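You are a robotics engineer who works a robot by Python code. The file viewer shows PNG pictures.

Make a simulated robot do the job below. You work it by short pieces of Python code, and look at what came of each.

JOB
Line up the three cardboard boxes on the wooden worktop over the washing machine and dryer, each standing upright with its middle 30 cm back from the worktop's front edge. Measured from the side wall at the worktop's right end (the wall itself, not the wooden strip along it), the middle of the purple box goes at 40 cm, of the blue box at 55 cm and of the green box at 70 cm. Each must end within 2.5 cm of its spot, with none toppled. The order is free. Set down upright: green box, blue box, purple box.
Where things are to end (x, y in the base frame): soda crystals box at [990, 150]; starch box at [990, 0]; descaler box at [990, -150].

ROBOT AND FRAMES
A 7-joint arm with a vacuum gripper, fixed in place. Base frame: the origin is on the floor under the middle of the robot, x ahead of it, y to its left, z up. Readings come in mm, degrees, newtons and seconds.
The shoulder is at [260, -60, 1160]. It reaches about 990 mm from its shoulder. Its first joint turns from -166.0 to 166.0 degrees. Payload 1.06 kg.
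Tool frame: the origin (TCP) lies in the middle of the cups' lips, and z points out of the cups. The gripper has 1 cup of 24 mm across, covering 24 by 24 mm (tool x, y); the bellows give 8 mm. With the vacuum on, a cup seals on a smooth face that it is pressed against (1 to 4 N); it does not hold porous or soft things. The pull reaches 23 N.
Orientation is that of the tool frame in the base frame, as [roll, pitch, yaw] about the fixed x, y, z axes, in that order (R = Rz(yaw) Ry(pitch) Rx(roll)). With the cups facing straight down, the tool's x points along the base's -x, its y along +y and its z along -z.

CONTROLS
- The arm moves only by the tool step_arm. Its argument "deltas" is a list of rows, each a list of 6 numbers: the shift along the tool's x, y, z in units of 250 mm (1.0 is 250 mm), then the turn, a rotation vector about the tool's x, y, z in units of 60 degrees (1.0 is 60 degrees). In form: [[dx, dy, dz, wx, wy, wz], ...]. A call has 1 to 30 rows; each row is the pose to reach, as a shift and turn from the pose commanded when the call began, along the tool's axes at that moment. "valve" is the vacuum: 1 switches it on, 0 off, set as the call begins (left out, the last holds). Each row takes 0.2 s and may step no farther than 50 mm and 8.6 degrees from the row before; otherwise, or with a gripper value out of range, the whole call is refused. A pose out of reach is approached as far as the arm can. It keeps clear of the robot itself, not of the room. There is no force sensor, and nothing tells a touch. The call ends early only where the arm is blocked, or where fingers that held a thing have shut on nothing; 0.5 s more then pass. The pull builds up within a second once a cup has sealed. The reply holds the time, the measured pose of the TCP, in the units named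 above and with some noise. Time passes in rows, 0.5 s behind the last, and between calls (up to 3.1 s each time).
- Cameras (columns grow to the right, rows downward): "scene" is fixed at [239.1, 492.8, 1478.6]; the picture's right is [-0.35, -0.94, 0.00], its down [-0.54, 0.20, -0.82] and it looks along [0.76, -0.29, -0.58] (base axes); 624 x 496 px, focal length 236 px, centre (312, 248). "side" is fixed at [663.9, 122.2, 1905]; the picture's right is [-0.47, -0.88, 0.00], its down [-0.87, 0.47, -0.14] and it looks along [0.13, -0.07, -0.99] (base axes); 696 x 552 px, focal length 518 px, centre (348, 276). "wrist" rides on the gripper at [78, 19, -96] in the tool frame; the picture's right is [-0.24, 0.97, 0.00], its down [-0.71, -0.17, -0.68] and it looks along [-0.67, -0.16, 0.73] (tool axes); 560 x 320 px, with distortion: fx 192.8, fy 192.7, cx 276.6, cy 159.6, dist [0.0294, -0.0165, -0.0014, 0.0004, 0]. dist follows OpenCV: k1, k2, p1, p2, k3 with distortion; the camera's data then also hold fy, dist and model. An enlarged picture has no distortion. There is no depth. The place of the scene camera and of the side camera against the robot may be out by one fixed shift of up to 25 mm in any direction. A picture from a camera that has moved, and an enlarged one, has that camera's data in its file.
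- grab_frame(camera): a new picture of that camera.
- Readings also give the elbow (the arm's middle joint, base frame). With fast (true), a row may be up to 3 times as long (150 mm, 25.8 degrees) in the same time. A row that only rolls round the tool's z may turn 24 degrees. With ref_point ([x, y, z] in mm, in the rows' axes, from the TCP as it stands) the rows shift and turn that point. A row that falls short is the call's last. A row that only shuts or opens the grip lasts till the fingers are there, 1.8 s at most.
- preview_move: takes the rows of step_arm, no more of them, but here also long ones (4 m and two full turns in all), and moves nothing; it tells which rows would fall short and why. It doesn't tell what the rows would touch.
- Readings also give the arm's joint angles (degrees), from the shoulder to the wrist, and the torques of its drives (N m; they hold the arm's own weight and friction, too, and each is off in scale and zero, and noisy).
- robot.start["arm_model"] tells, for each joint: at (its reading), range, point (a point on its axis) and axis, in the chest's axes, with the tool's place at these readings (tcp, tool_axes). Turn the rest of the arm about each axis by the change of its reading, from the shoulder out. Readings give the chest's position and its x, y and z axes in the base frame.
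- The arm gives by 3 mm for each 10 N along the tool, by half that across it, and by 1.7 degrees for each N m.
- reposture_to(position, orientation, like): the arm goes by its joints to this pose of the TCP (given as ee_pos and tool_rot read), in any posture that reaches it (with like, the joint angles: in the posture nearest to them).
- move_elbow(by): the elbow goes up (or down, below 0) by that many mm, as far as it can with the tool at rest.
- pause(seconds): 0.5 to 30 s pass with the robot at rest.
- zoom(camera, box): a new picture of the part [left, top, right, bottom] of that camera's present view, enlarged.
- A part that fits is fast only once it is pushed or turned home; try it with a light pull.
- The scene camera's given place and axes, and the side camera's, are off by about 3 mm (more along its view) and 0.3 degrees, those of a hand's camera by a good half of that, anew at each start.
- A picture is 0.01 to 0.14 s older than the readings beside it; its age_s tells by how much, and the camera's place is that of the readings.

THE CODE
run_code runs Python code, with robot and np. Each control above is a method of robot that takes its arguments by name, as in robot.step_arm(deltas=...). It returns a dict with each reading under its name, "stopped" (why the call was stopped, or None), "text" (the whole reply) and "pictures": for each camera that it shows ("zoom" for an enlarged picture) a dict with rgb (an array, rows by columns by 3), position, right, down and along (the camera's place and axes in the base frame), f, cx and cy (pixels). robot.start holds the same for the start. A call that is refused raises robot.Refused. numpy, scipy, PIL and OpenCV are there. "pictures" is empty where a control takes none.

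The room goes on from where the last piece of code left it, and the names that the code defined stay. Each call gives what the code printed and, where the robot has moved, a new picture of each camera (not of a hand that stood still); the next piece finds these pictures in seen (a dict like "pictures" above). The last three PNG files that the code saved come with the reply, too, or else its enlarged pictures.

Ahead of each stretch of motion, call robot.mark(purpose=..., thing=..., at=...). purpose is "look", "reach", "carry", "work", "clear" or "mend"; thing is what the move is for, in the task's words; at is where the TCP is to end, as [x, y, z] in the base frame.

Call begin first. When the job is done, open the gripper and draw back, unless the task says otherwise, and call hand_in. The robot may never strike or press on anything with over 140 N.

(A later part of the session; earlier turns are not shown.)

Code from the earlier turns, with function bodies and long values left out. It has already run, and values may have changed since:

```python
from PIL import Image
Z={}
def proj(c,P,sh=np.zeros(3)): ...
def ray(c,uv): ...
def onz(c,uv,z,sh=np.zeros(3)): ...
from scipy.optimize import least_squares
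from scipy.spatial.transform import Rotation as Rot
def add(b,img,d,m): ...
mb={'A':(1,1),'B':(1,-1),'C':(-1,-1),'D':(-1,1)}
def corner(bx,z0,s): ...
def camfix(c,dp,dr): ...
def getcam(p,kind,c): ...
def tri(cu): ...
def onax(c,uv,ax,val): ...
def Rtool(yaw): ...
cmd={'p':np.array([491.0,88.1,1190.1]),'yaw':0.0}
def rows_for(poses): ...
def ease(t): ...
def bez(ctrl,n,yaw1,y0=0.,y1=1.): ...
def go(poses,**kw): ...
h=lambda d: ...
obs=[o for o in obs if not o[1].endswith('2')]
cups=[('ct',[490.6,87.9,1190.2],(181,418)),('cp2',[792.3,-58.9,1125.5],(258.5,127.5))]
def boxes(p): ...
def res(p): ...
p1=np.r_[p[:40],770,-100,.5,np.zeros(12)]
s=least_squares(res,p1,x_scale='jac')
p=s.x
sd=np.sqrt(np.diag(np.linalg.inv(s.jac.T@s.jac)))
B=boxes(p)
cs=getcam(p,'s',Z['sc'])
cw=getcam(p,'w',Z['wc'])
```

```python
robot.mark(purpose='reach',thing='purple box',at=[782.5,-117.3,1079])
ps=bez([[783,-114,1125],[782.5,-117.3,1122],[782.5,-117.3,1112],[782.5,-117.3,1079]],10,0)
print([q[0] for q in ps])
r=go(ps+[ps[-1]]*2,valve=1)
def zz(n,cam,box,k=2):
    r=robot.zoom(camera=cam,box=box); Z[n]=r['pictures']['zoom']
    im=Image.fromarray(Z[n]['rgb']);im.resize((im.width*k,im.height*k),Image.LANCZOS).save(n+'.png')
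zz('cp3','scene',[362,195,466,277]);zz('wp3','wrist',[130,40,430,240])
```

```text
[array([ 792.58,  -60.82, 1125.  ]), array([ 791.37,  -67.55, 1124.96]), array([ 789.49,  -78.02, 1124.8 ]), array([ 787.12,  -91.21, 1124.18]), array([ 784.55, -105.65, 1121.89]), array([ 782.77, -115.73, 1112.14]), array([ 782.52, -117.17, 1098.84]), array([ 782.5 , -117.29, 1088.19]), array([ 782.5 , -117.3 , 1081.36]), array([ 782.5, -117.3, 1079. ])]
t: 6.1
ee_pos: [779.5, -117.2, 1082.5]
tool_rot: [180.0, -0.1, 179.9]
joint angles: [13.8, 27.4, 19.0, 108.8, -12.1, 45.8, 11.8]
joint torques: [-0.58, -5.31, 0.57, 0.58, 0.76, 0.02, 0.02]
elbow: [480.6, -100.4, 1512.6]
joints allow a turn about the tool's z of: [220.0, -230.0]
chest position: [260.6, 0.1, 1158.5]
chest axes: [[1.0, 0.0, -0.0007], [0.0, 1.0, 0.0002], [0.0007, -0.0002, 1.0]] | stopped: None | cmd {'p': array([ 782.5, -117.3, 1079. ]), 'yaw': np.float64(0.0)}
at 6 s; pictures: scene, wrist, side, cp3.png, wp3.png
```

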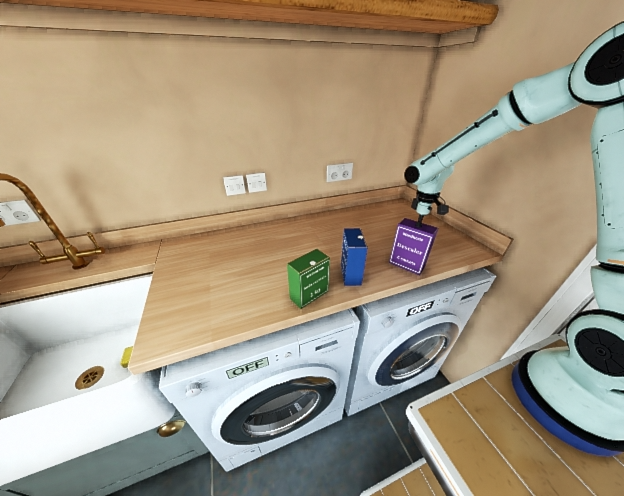

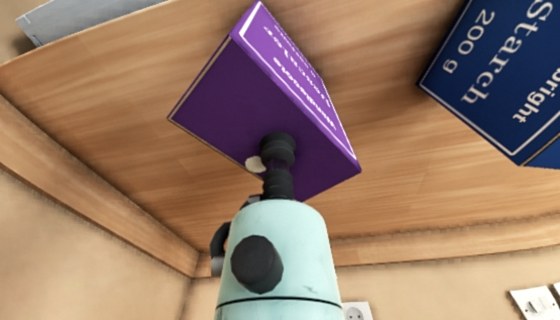

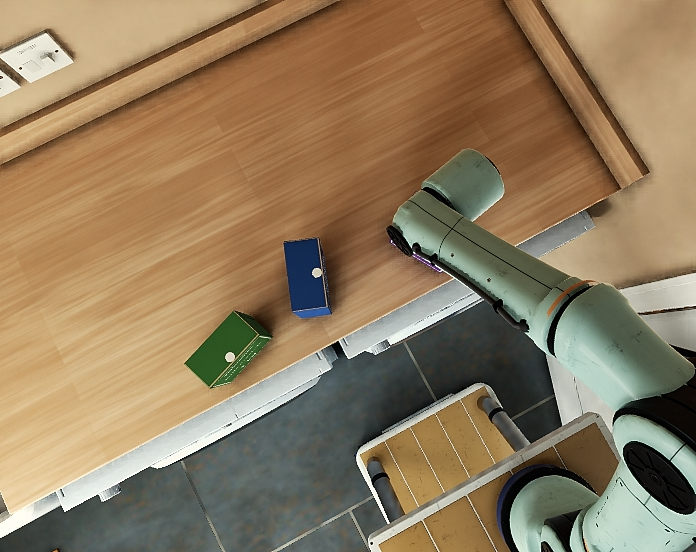

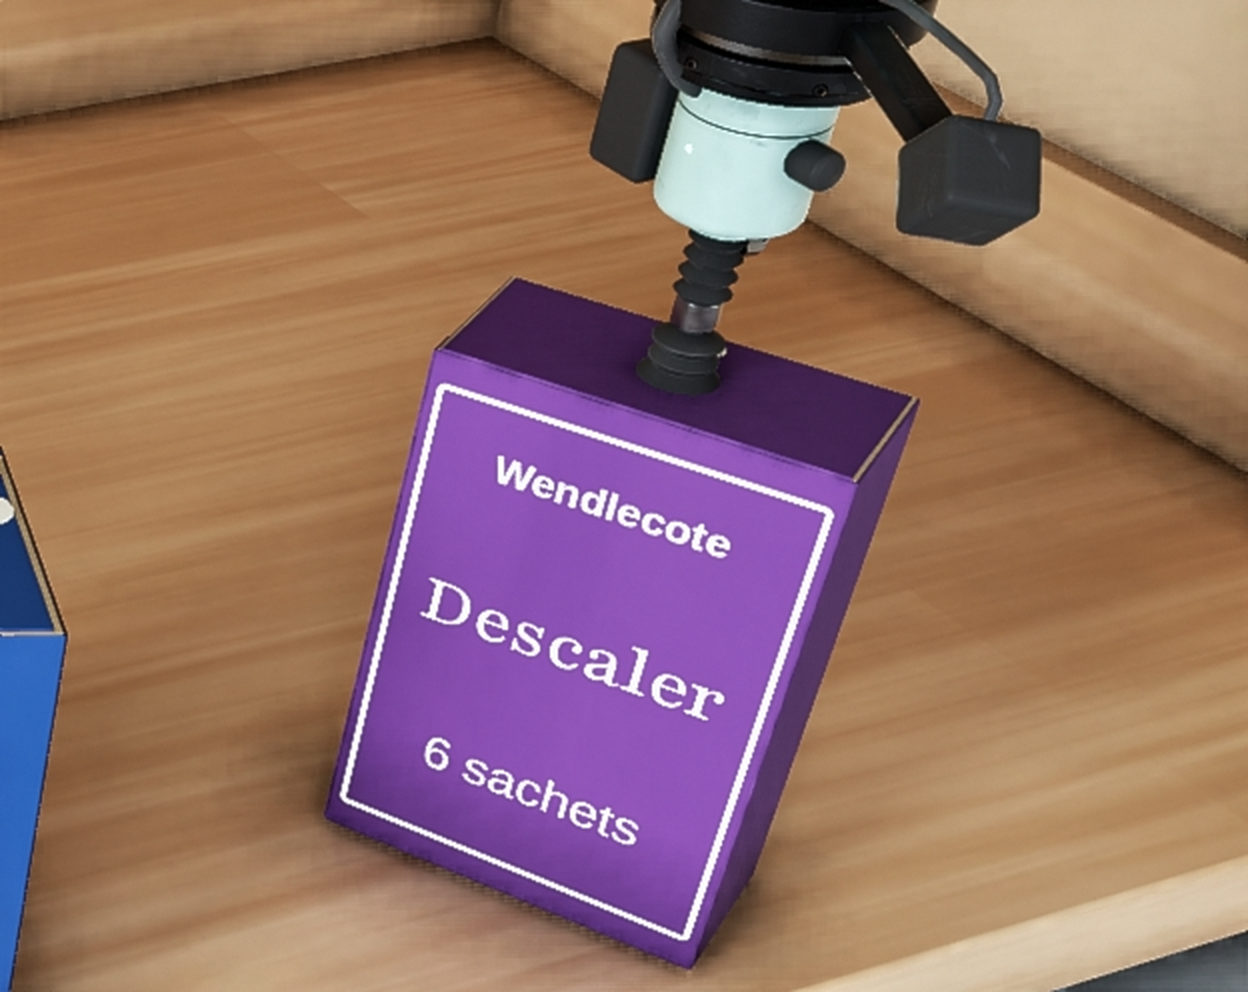

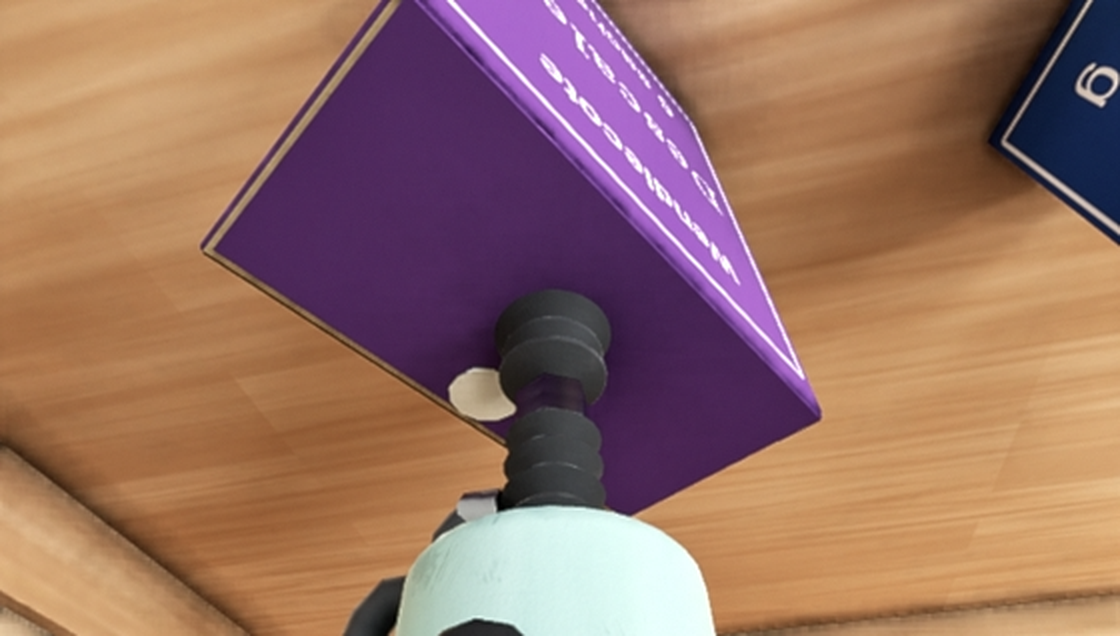

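```python
robot.mark(purpose='carry',thing='purple box',at=[990,-150,1083])
r=go(bez([[782.5,-117.3,1105],[788,-118,1118]],4,0))
zz('cp4','scene',[362,195,466,277]);zz('wp4','wrist',[100,0,450,200])
```

```text
t: 7.3
ee_pos: [785.1, -118.7, 1118.6]
tool_rot: [180.0, -0.1, -180.0]
joint angles: [14.6, 25.2, 19.9, 105.6, -10.6, 51.1, 10.2]
joint torques: [-0.29, -10.32, 0.58, -2.19, 0.22, -0.06, 0.07]
elbow: [465.1, -100.7, 1515.5]
joints allow a turn about the tool's z of: [220.0, -230.0]
chest position: [260.8, 0.1, 1158.4]
chest axes: [[1.0, 0.0, -0.0009], [0.0, 1.0, 0.0003], [0.0009, -0.0003, 1.0]] | stopped: None | cmd {'p': array([ 788., -118., 1118.]), 'yaw': np.float64(0.0)}
at 7 s; pictures: scene, wrist, side, cp4.png, wp4.png
```

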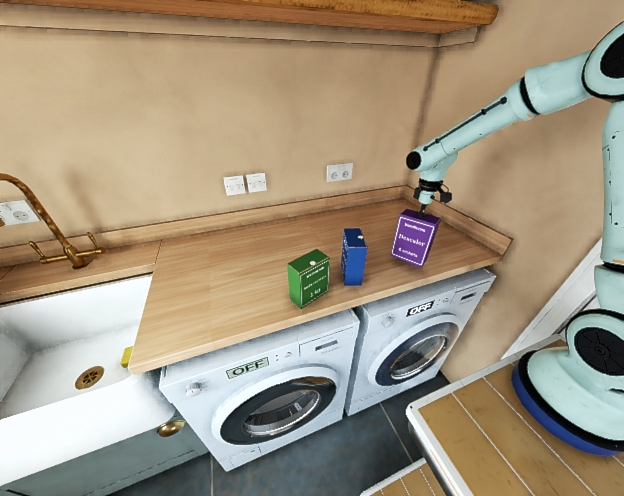

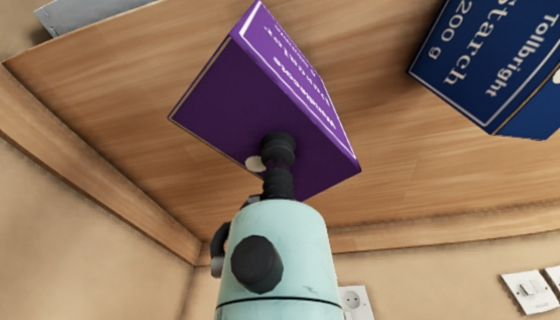

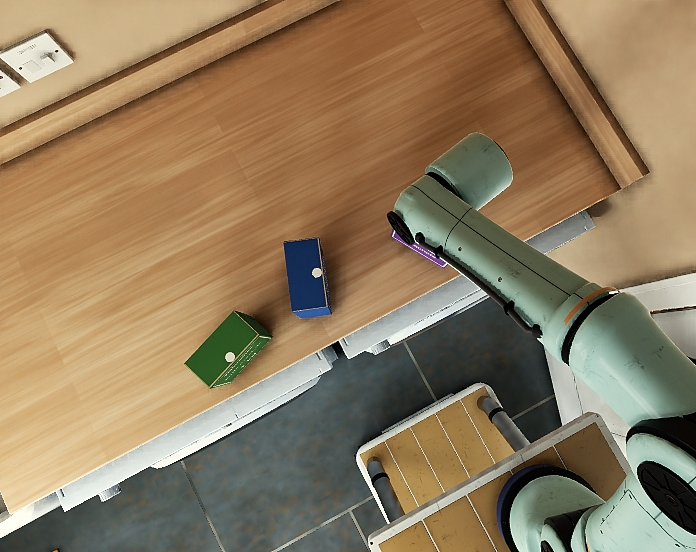

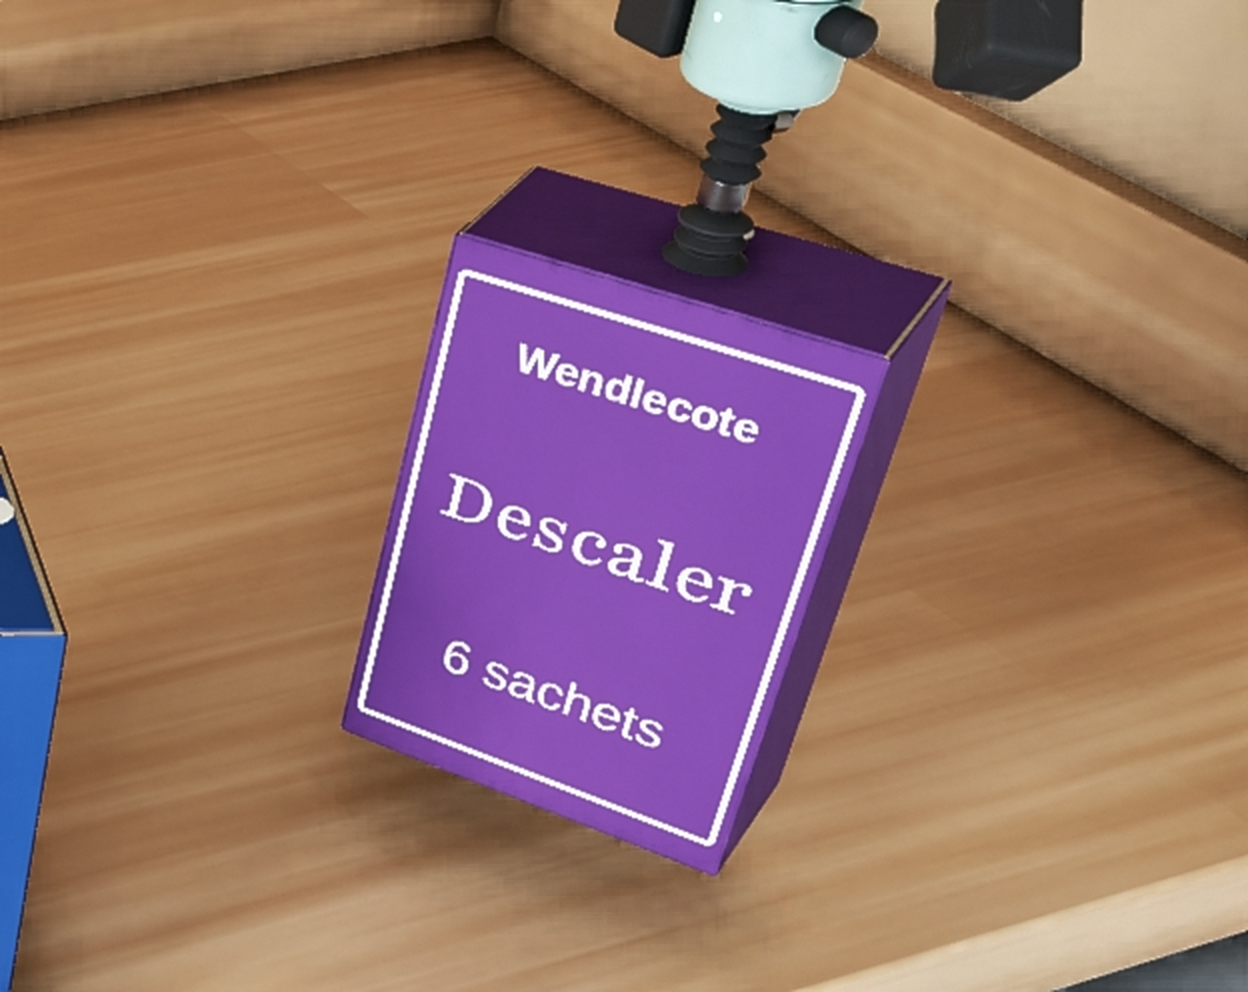

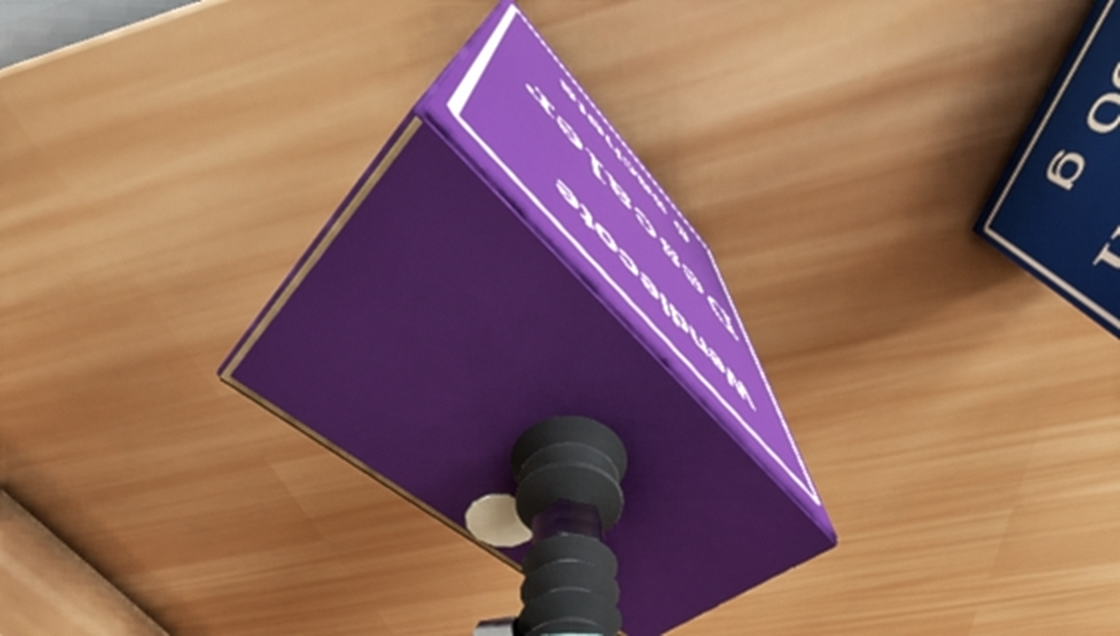

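```python
robot.mark(purpose='carry',thing='purple box',at=[991.5,-149.5,1081])
ps=bez([[900,-135,1128],[991.5,-149.5,1126],[991.5,-149.5,1120],[991.5,-149.5,1081]],17,59.8,0,0.78)
print([(q[0],round(q[1],1)) for q in ps])
r=go(ps)
zz('cp5','scene',[322,165,426,247]);zz('sp5','side',[290,70,480,220],1)
```

```text
[(array([ 789.96, -118.3 , 1118.17]), np.float64(0.8)), (array([ 795.77, -119.18, 1118.68]), np.float64(3.3)), (array([ 805.23, -120.62, 1119.45]), np.float64(7.2)), (array([ 818.03, -122.57, 1120.41]), np.float64(12.5)), (array([ 833.74, -124.98, 1121.46]), np.float64(18.6)), (array([ 851.82, -127.75, 1122.48]), np.float64(25.5)), (array([ 871.66, -130.81, 1123.35]), np.float64(32.5)), (array([ 892.58, -134.05, 1123.94]), np.float64(39.4)), (array([ 913.87, -137.35, 1124.07]), np.float64(45.8)), (array([ 934.79, -140.61, 1123.52]), np.float64(51.3)), (array([ 954.57, -143.7 , 1121.86]), np.float64(55.6)), (array([ 972.28, -146.47, 1118.18]), np.float64(58.5)), (array([ 985.67, -148.58, 1110.21]), np.float64(59.7)), (array([ 990.7 , -149.37, 1098.45]), np.float64(59.8)), (array([ 991.44, -149.49, 1088.88]), np.float64(59.8)), (array([ 991.5 , -149.5 , 1082.99]), np.float64(59.8)), (array([ 991.5, -149.5, 1081. ]), np.float64(59.8))]
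t: 11.0
ee_pos: [988.1, -152.1, 1083.8]
tool_rot: [180.0, 0.0, -120.2]
joint angles: [16.9, 57.3, 34.5, 57.0, -29.9, 73.2, -47.0]
joint torques: [-1.26, -12.77, 1.5, -0.5, 0.81, 0.2, 0.02]
elbow: [613.8, -143.5, 1355.2]
joints allow a turn about the tool's z of: [240.0, -140.0]
chest position: [260.8, 0.0, 1158.4]
chest axes: [[1.0, 0.0, -0.0009], [0.0, 1.0, 0.0004], [0.0009, -0.0004, 1.0]] | stopped: None | cmd {'p': array([ 991.5, -149.5, 1081. ]), 'yaw': np.float64(59.8)}
at 11 s; pictures: scene, wrist, side, cp5.png, sp5.png
```

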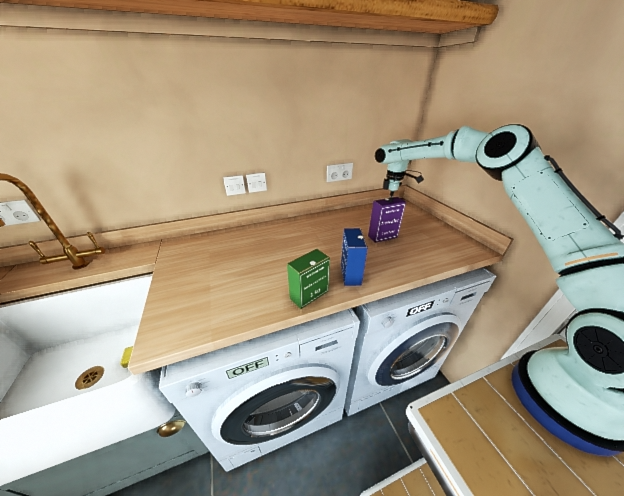

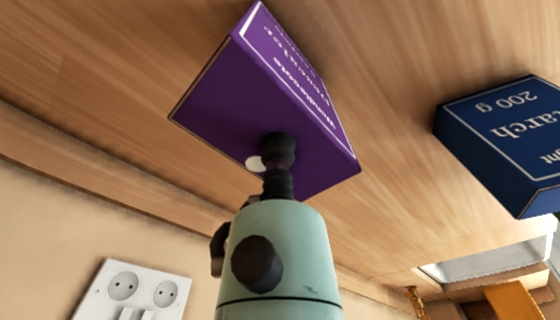

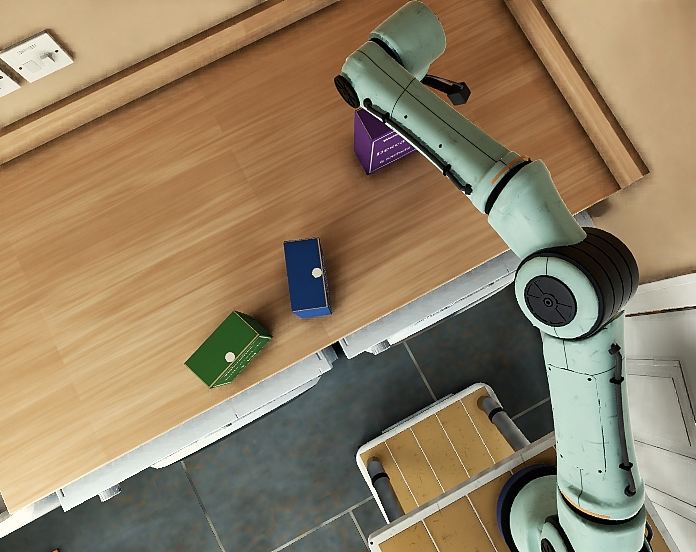

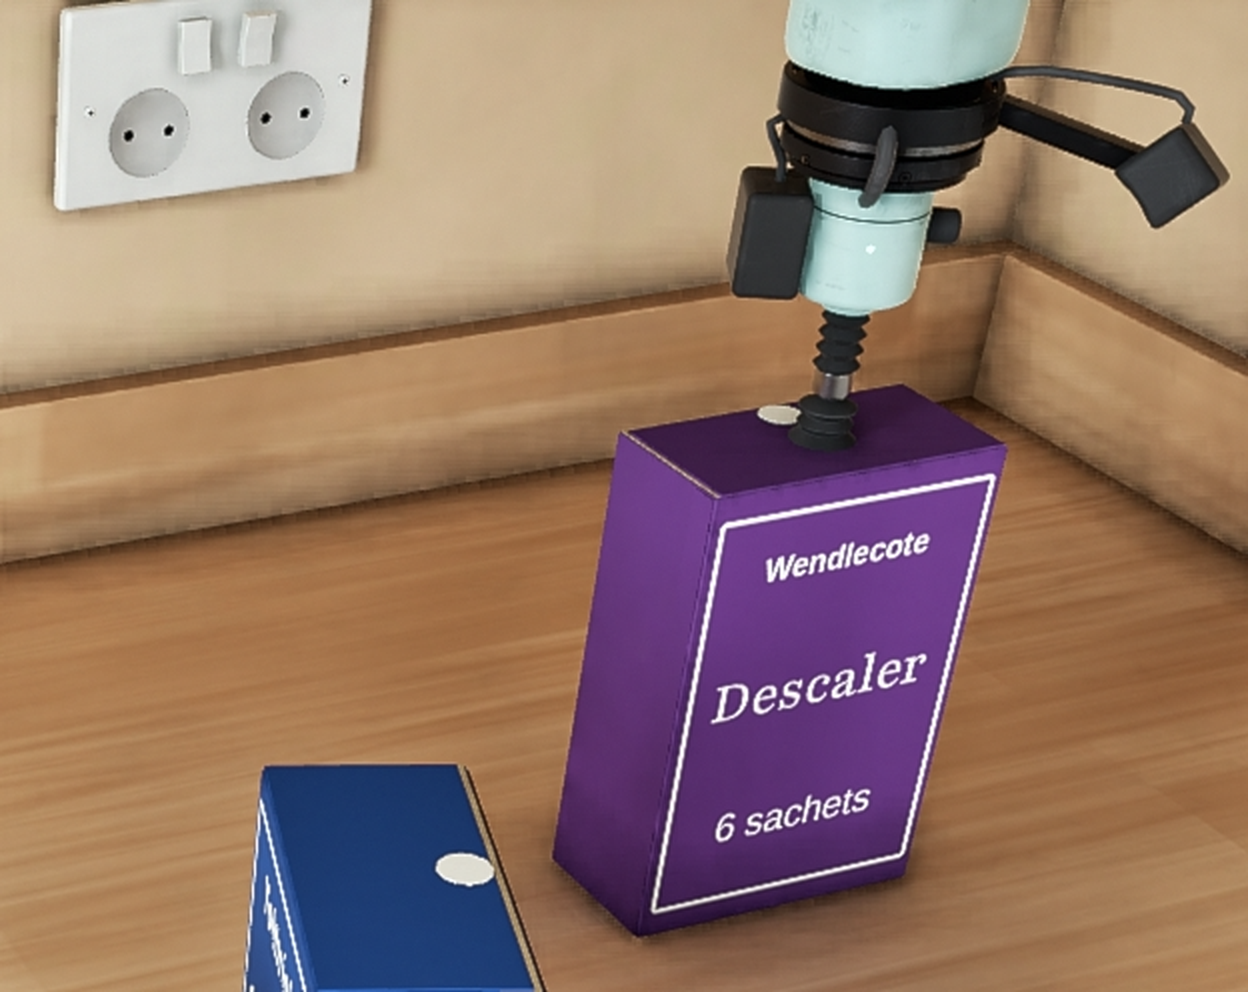

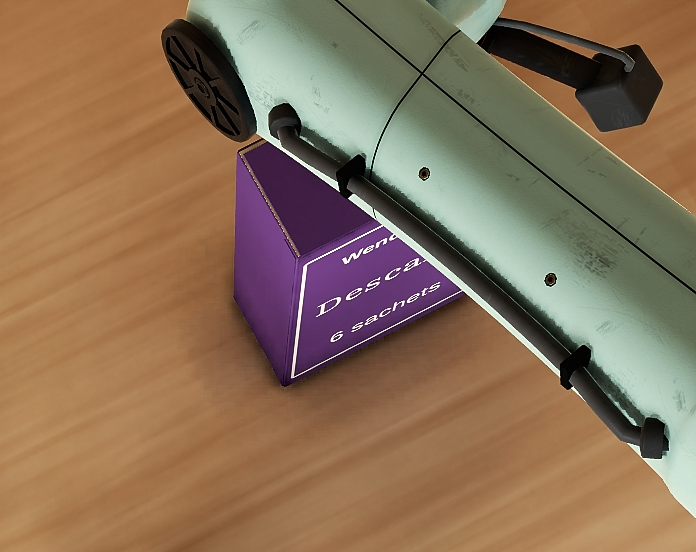

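```python
def fitbox(bi,ob,x0):
    def f(q):
        r=[]
        for img,d,m in ob:
            c=getcam(p,img[0],Z[img])
            for k,uv in d.items():
                r+=list(proj(c,corner(np.r_[q[:3],B[bi,3:]],q[3],m[k[0]]+(0 if k.endswith("'") else 1,)))-uv)
        return r
    s=least_squares(f,np.r_[x0,906.],x_scale='jac');q=s.x
    print('xy',q[:2],'yaw',round(np.degrees(q[2]),1),'base z',round(q[3],1),'vs',round(p[18],1),'maxres',np.abs(s.fun).max().round(1));return q
fitbox(2,[('cp5',h({'A':(718,497),'B':(620,432),'C':(903,384),'D':(1007,445),"A'":(637,937),"B'":(552,859),"D'":(906,876)}),mb),('sp5',{'A':(299,258),'B':(236,151),"A'":(285,387),"B'":(233,298)},mb)],[990,-150,1.57])
```

```text
xy [ 990.47 -149.74] yaw 90.1 base z 906.3 vs 906.5 maxres 1.6
at 11 s; pictures: none, as the robot has not moved
```

```python
robot.mark(purpose='clear',thing='purple box',at=[990,-149,1105])
y=cmd['yaw'];P=cmd['p'].copy()
r=go([(P+[0,0,1],y),(P+[0,0,2],y),(P+[0,0,3],y),(P+[0,0,10],y),(np.array([990,-149,1105]),y)],valve=0)
# make sure the box stayed down before swinging away
a=robot.zoom(camera='scene',box=[322,165,426,247])['pictures']['zoom']['rgb'].astype(float);b=Z['cp5']['rgb'].astype(float)
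df=np.abs(a-b)[260:470,290:480].mean();print('diff',df)
if df<14:
    robot.mark(purpose='reach',thing='blue box',at=[813,113.5,1066])
    r=go(bez([[975,-125,1140],[830,90,1135],[813,113.5,1125],[813,113.5,1100]],12,y))
zz('cb6','scene',[302,205,406,287]);zz('wb6','wrist',[110,0,460,200])
```

```text
t: 12.8
ee_pos: [987.6, -150.9, 1105.0]
tool_rot: [180.0, 0.0, -120.2]
joint angles: [16.9, 56.0, 34.8, 56.0, -29.4, 75.4, -47.4]
joint torques: [-0.33, -28.54, 3.62, -8.38, -0.84, 0.13, 0.02]
elbow: [609.3, -140.6, 1364.6]
joints allow a turn about the tool's z of: [240.0, -140.0]
chest position: [262.7, -0.3, 1159.1]
chest axes: [[1.0, 0.0, -0.0013], [0.0, 1.0, 0.0004], [0.0013, -0.0004, 1.0]] | stopped: None | cmd {'p': array([ 990., -149., 1105.]), 'yaw': np.float64(59.8)}
diff 2.925455304928989
t: 15.8
ee_pos: [810.5, 112.1, 1101.0]
tool_rot: [179.9, 0.0, -120.2]
joint angles: [1.0, 34.0, 34.5, 98.8, -23.0, 54.4, -17.2]
joint torques: [-0.1, -21.31, 3.12, -7.82, -0.75, -0.02, 0.01]
elbow: [519.0, -41.6, 1484.3]
joints allow a turn about the tool's z of: [250.0, -190.0]
chest position: [262.6, 0.2, 1159.2]
chest axes: [[1.0, 0.0001, -0.0012], [-0.0001, 1.0, 0.0], [0.0012, 0.0, 1.0]] | stopped: None | cmd {'p': array([ 813. ,  113.5, 1100. ]), 'yaw': np.float64(59.8)}
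at 16 s; pictures: scene, wrist, side, cb6.png, wb6.png
```

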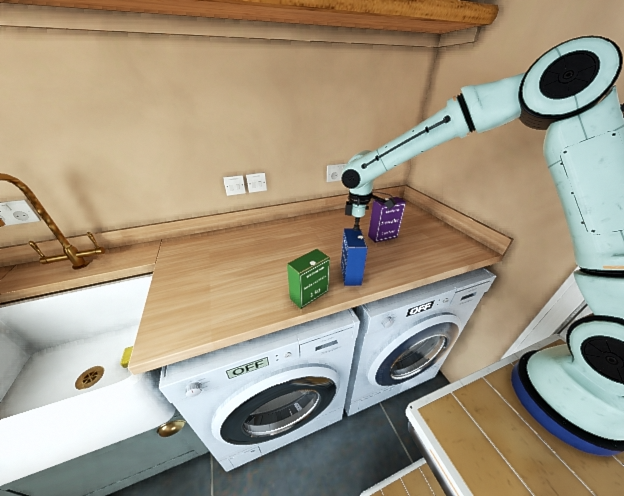

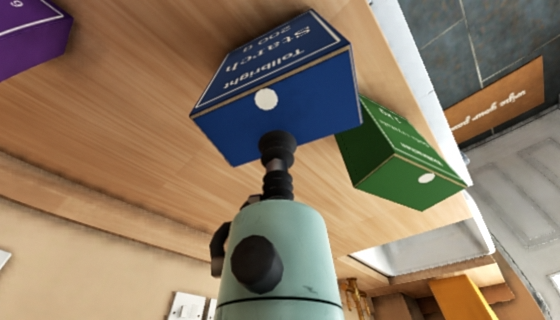

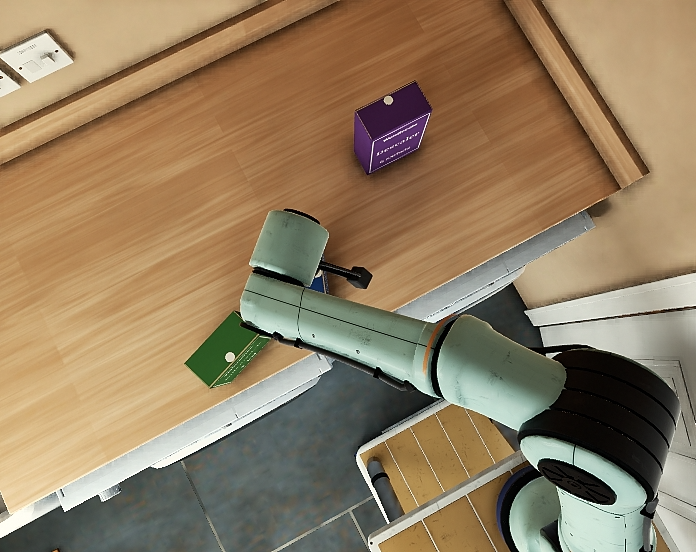

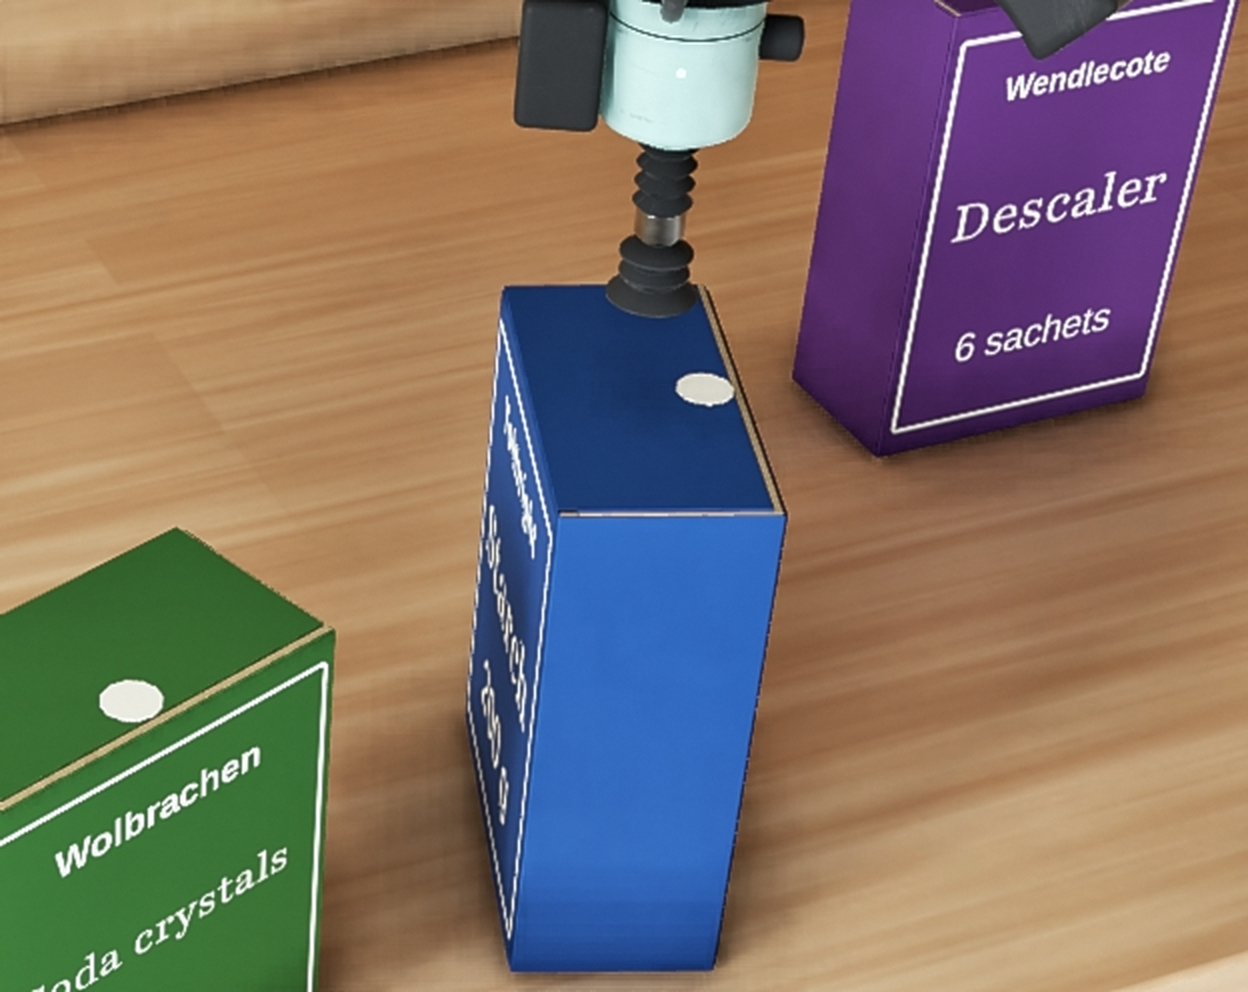

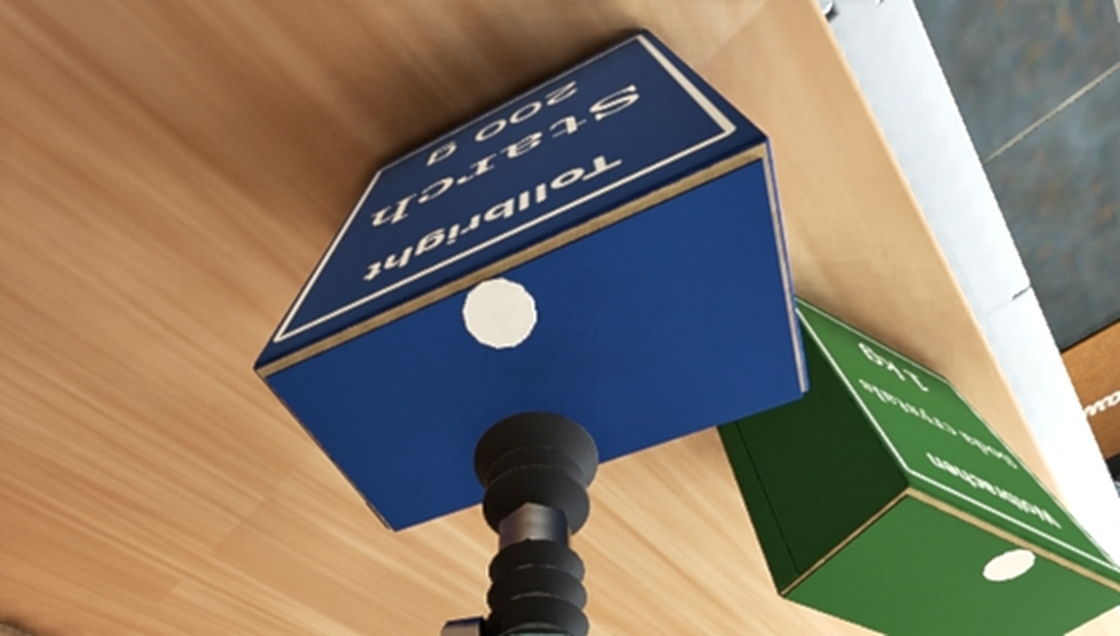

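```python
y=cmd['yaw']
robot.mark(purpose='reach',thing='blue box',at=[813,113.5,1066])
ps=bez([[813,113.5,1065.5]],5,y)
r=go(ps+[ps[-1]]*2,valve=1)
robot.mark(purpose='carry',thing='blue box',at=[991.5,0.5,1067])
r=go(bez([[813,113.5,1090],[818,111,1103]],4,y))
zz('cb7','scene',[302,205,406,287]);zz('wb7','wrist',[110,0,460,200])
```

```text
t: 17.3
ee_pos: [811.2, 112.6, 1068.7]
tool_rot: [179.9, 0.0, -120.2]
joint angles: [-0.1, 36.4, 32.8, 100.6, -24.6, 50.5, -15.9]
joint torques: [0.03, -7.37, -0.13, -0.55, 0.22, -0.56, 0.07]
elbow: [532.9, -40.9, 1469.8]
joints allow a turn about the tool's z of: [250.0, -190.0]
chest position: [261.4, -0.5, 1159.6]
chest axes: [[1.0, 0.0, -0.0006], [0.0, 1.0, 0.0001], [0.0006, -0.0001, 1.0]] | stopped: None | cmd {'p': array([ 813. ,  113.5, 1065.5]), 'yaw': np.float64(59.8)}
t: 18.6
ee_pos: [815.2, 111.6, 1102.8]
tool_rot: [179.9, 0.0, -120.2]
joint angles: [0.9, 34.3, 34.2, 97.7, -22.7, 55.1, -17.9]
joint torques: [-0.91, -12.13, 1.53, -2.56, 0.26, 0.07, 0.08]
elbow: [521.5, -45.1, 1483.6]
joints allow a turn about the tool's z of: [250.0, -180.0]
chest position: [261.8, -0.4, 1159.5]
chest axes: [[1.0, 0.0, -0.0009], [0.0, 1.0, 0.0001], [0.0009, -0.0001, 1.0]] | stopped: None | cmd {'p': array([ 818.,  111., 1103.]), 'yaw': np.float64(59.8)}
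at 19 s; pictures: scene, wrist, side, cb7.png, wb7.png
```

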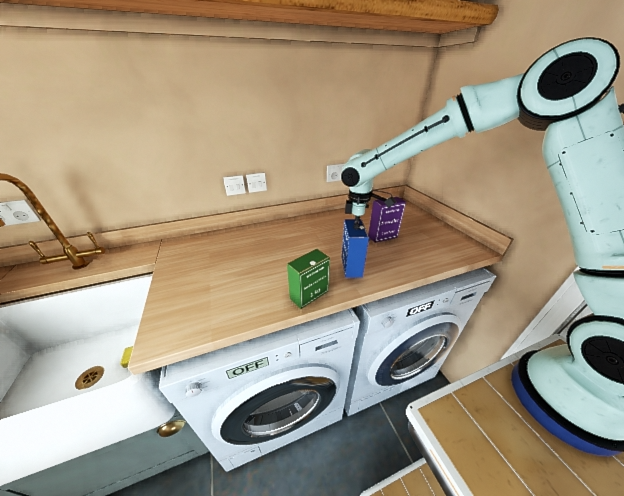

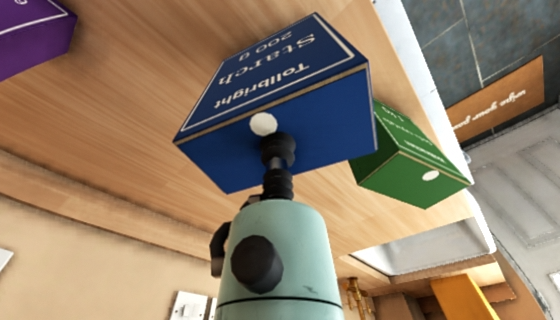

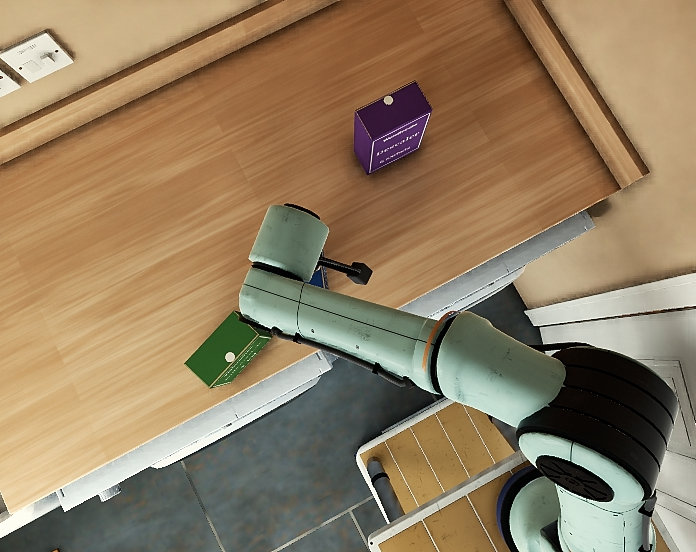

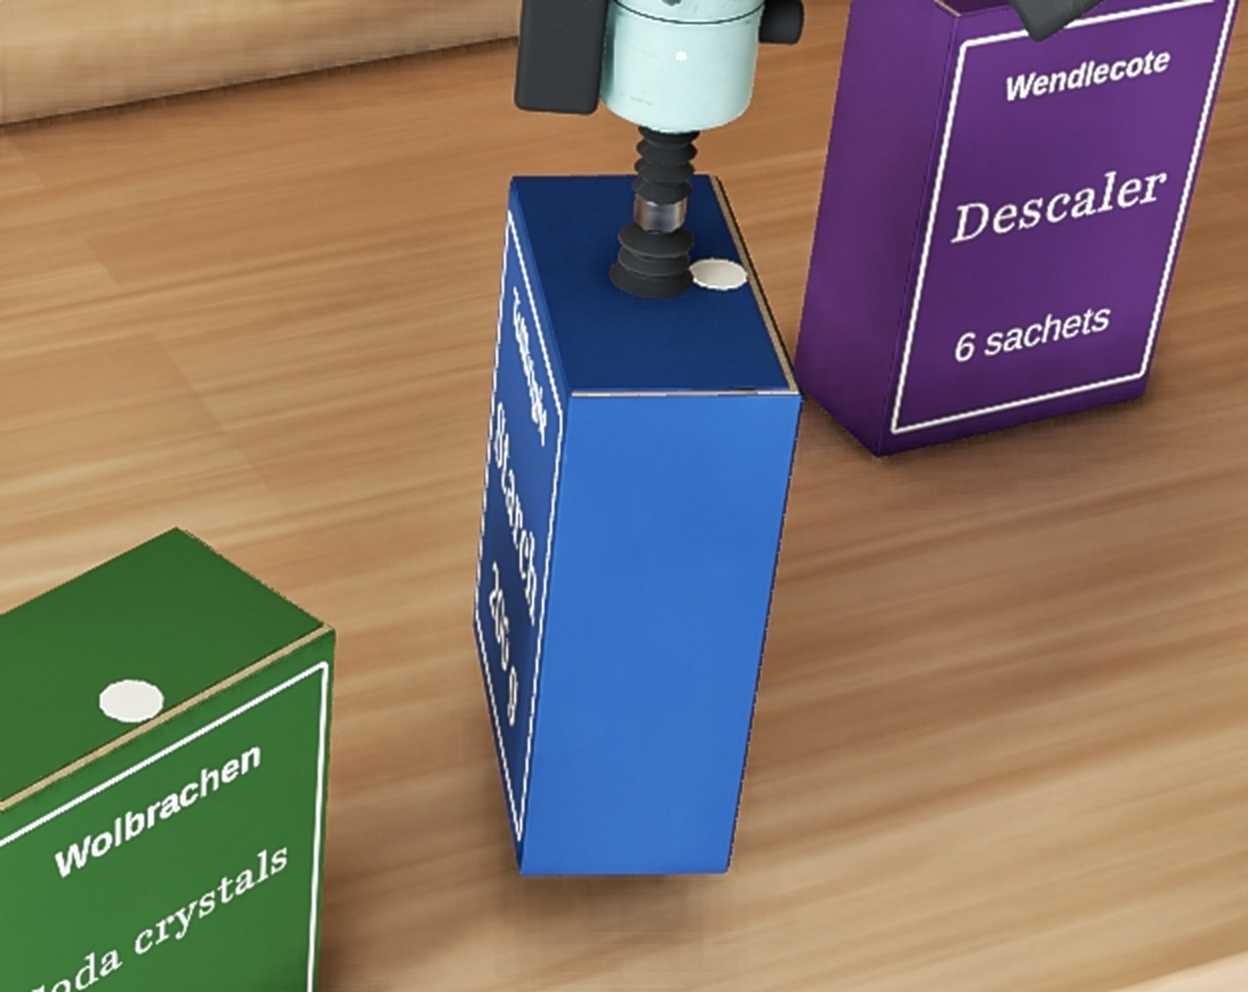

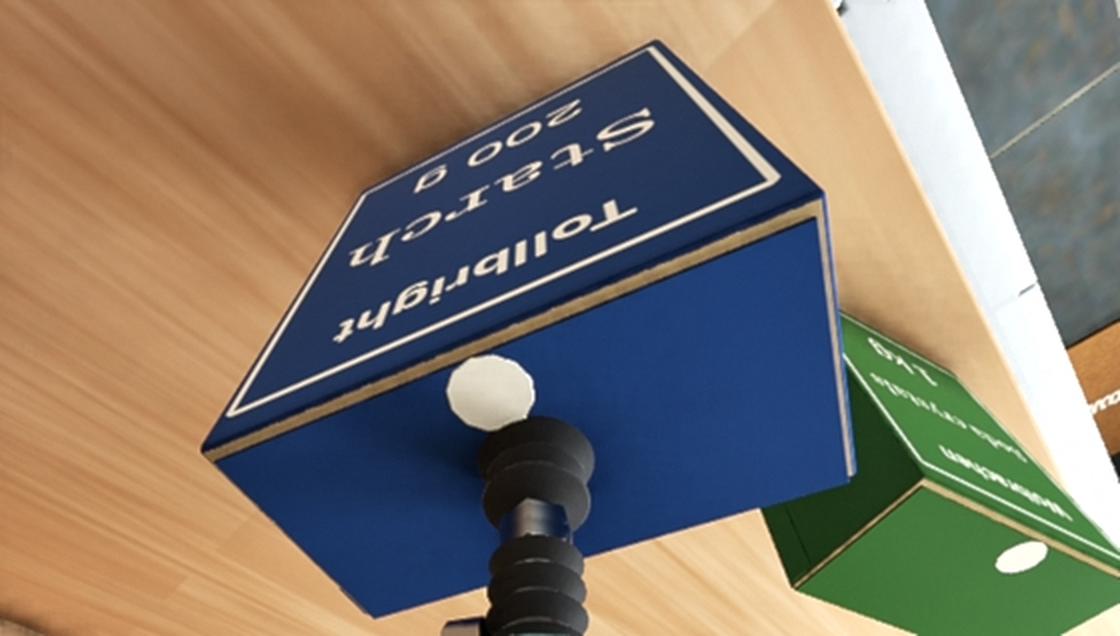

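```python
robot.mark(purpose='carry',thing='blue box',at=[991.5,0.5,1067])
ps=bez([[912,52,1113],[991.5,0.5,1111],[991.5,0.5,1105],[991.5,0.5,1066.5]],18,-9.8,0,0.78)
r=go(ps)
zz('cp8','scene',[300,175,404,257]);zz('sp8','side',[240,80,440,240],1)
```

```text
t: 22.5
ee_pos: [989.1, 1.6, 1069.8]
tool_rot: [179.8, -0.1, 170.4]
joint angles: [-1.2, 56.3, 20.1, 56.3, -17.5, 70.0, 28.3]
joint torques: [0.3, -14.26, 0.1, -1.7, 0.22, 0.08, 0.1]
elbow: [624.5, -39.8, 1359.2]
joints allow a turn about the tool's z of: [160.0, -220.0]
chest position: [261.8, -0.4, 1159.5]
chest axes: [[1.0, 0.0, -0.0009], [0.0, 1.0, 0.0001], [0.0009, -0.0001, 1.0]] | stopped: None | cmd {'p': array([ 991.5,    0.5, 1066.5]), 'yaw': np.float64(-9.799999999999997)}
at 22 s; pictures: scene, wrist, side, cp8.png, sp8.png
```

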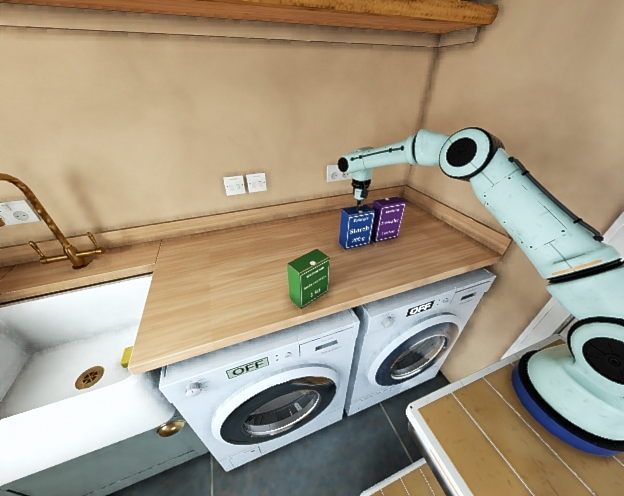

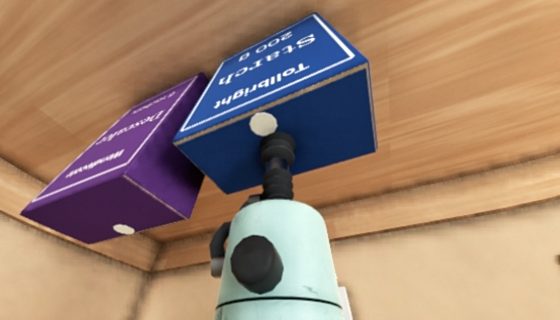

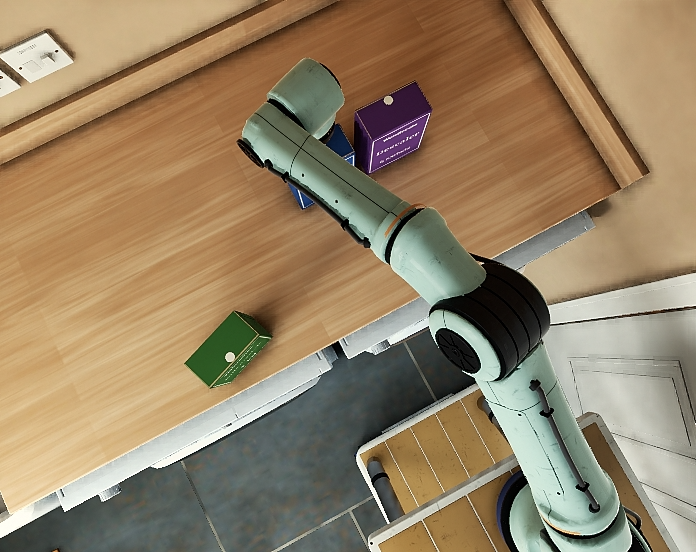

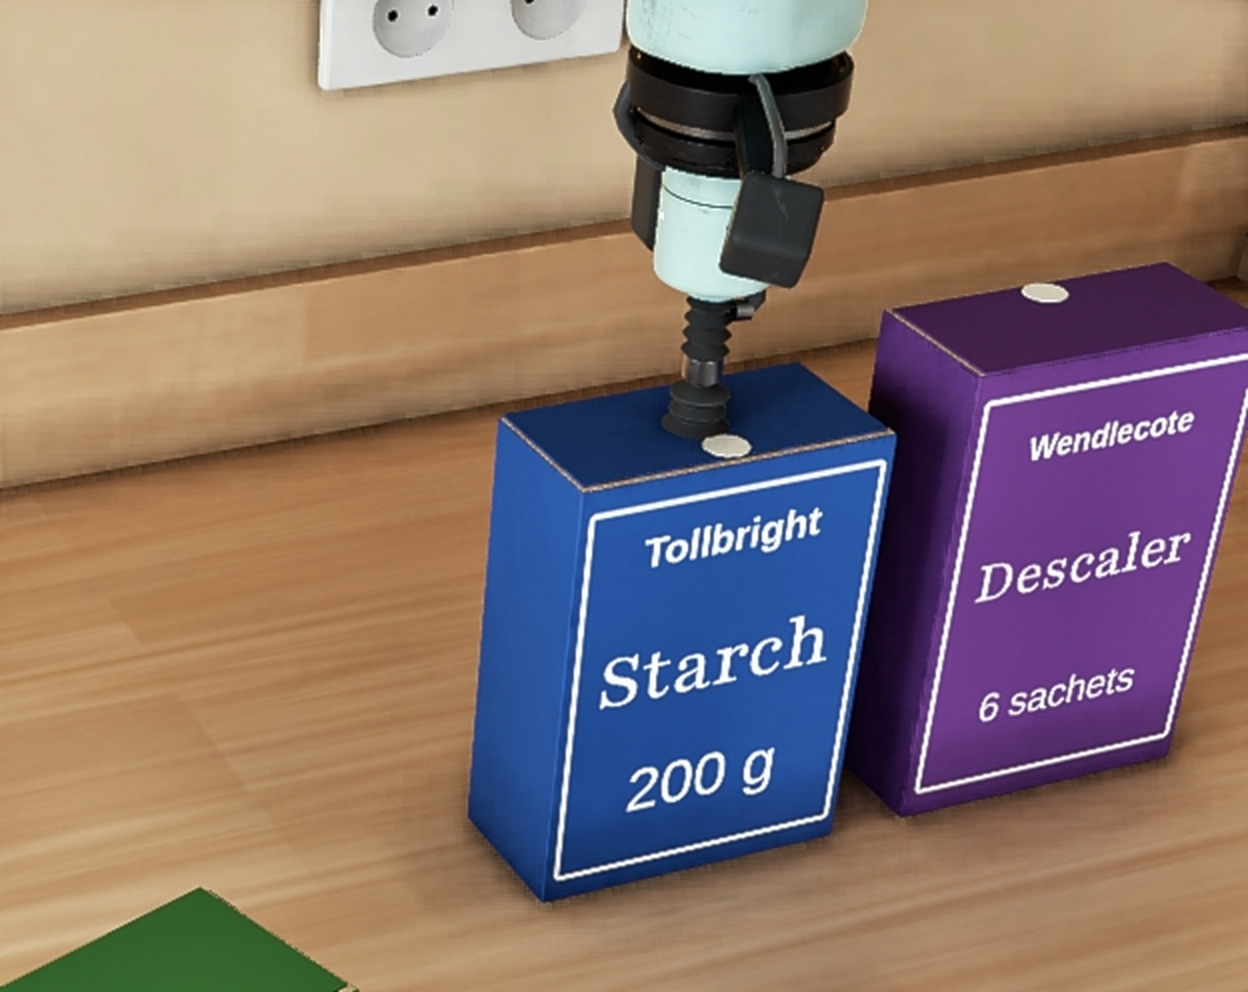

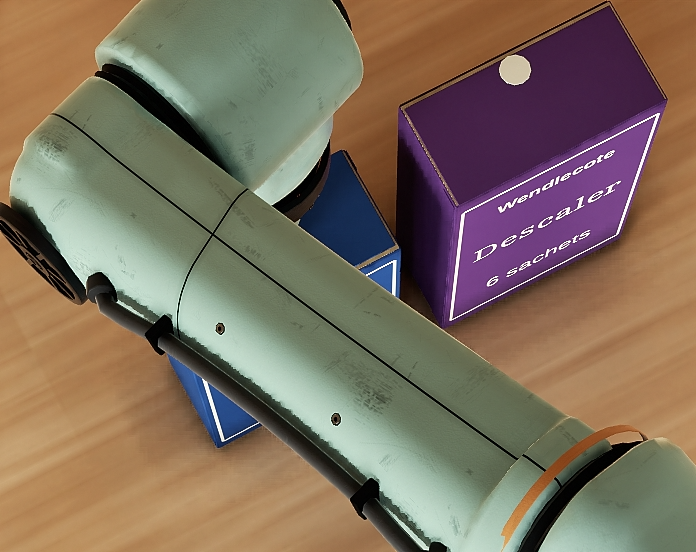

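```python
q=fitbox(1,[('cp8',h({'A':(584,492),'B':(499,415),'C':(799,363),'D':(897,431),"A'":(543,902),"B'":(468,820),"D'":(831,835)}),mb),('sp8',{'C':(345,149),'D':(401,247),"A'":(217,448)},mb)],[990,0,1.57])
assert abs(q[3]-p[18])<2 and np.hypot(q[0]-990,q[1])<8
robot.mark(purpose='clear',thing='blue box',at=[990,1,1091])
y=cmd['yaw'];P=cmd['p'].copy()
r=go([(P+[0,0,1],y),(P+[0,0,2],y),(P+[0,0,3],y),(P+[0,0,10],y),(np.array([990,1,1091]),y)],valve=0)
a=robot.zoom(camera='scene',box=[300,175,404,257])['pictures']['zoom']['rgb'].astype(float);b=Z['cp8']['rgb'].astype(float)
df=np.abs(a-b)[250:450,240:440].mean();print('diff',df)
if df<10:
    robot.mark(purpose='reach',thing='green box',at=[770,292.5,1051])
    r=go(bez([[970,28,1125],[790,267,1120],[770,292.5,1110],[770,292.5,1085]],13,y))
zz('cg9','scene',[256,238,360,320]);zz('wg9','wrist',[110,0,460,200])
```

```text
xy [989.54  -0.01] yaw 90.2 base z 906.7 vs 906.5 maxres 2.1
t: 24.4
ee_pos: [988.2, 3.9, 1090.8]
tool_rot: [179.9, -0.2, 169.9]
joint angles: [-1.4, 55.3, 20.3, 54.7, -17.2, 72.6, 28.6]
joint torques: [-0.66, -29.67, 1.82, -9.16, -0.93, 0.08, 0.04]
elbow: [621.8, -35.6, 1366.3]
joints allow a turn about the tool's z of: [160.0, -220.0]
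chest position: [259.7, 0.2, 1158.6]
chest axes: [[1.0, 0.0, -0.0014], [0.0, 1.0, 0.0001], [0.0014, -0.0001, 1.0]] | stopped: None | cmd {'p': array([ 990.,    1., 1091.]), 'yaw': np.float64(-9.799999999999997)}
diff 5.8812
t: 28.2
ee_pos: [768.0, 291.0, 1086.2]
tool_rot: [179.9, -0.2, 169.9]
joint angles: [-28.3, 38.2, 18.8, 88.8, -13.8, 55.3, 61.2]
joint torques: [-0.22, -23.51, 1.52, -7.94, -0.74, -0.1, 0.04]
elbow: [504.2, 85.5, 1462.2]
joints allow a turn about the tool's z of: [150.0, -270.0]
chest position: [260.5, 0.5, 1159.2]
chest axes: [[1.0, 0.0, -0.0012], [0.0, 1.0, -0.0004], [0.0012, 0.0004, 1.0]] | stopped: None | cmd {'p': array([ 770. ,  292.5, 1085. ]), 'yaw': np.float64(-9.799999999999997)}
at 28 s; pictures: scene, wrist, side, cg9.png, wg9.png
```

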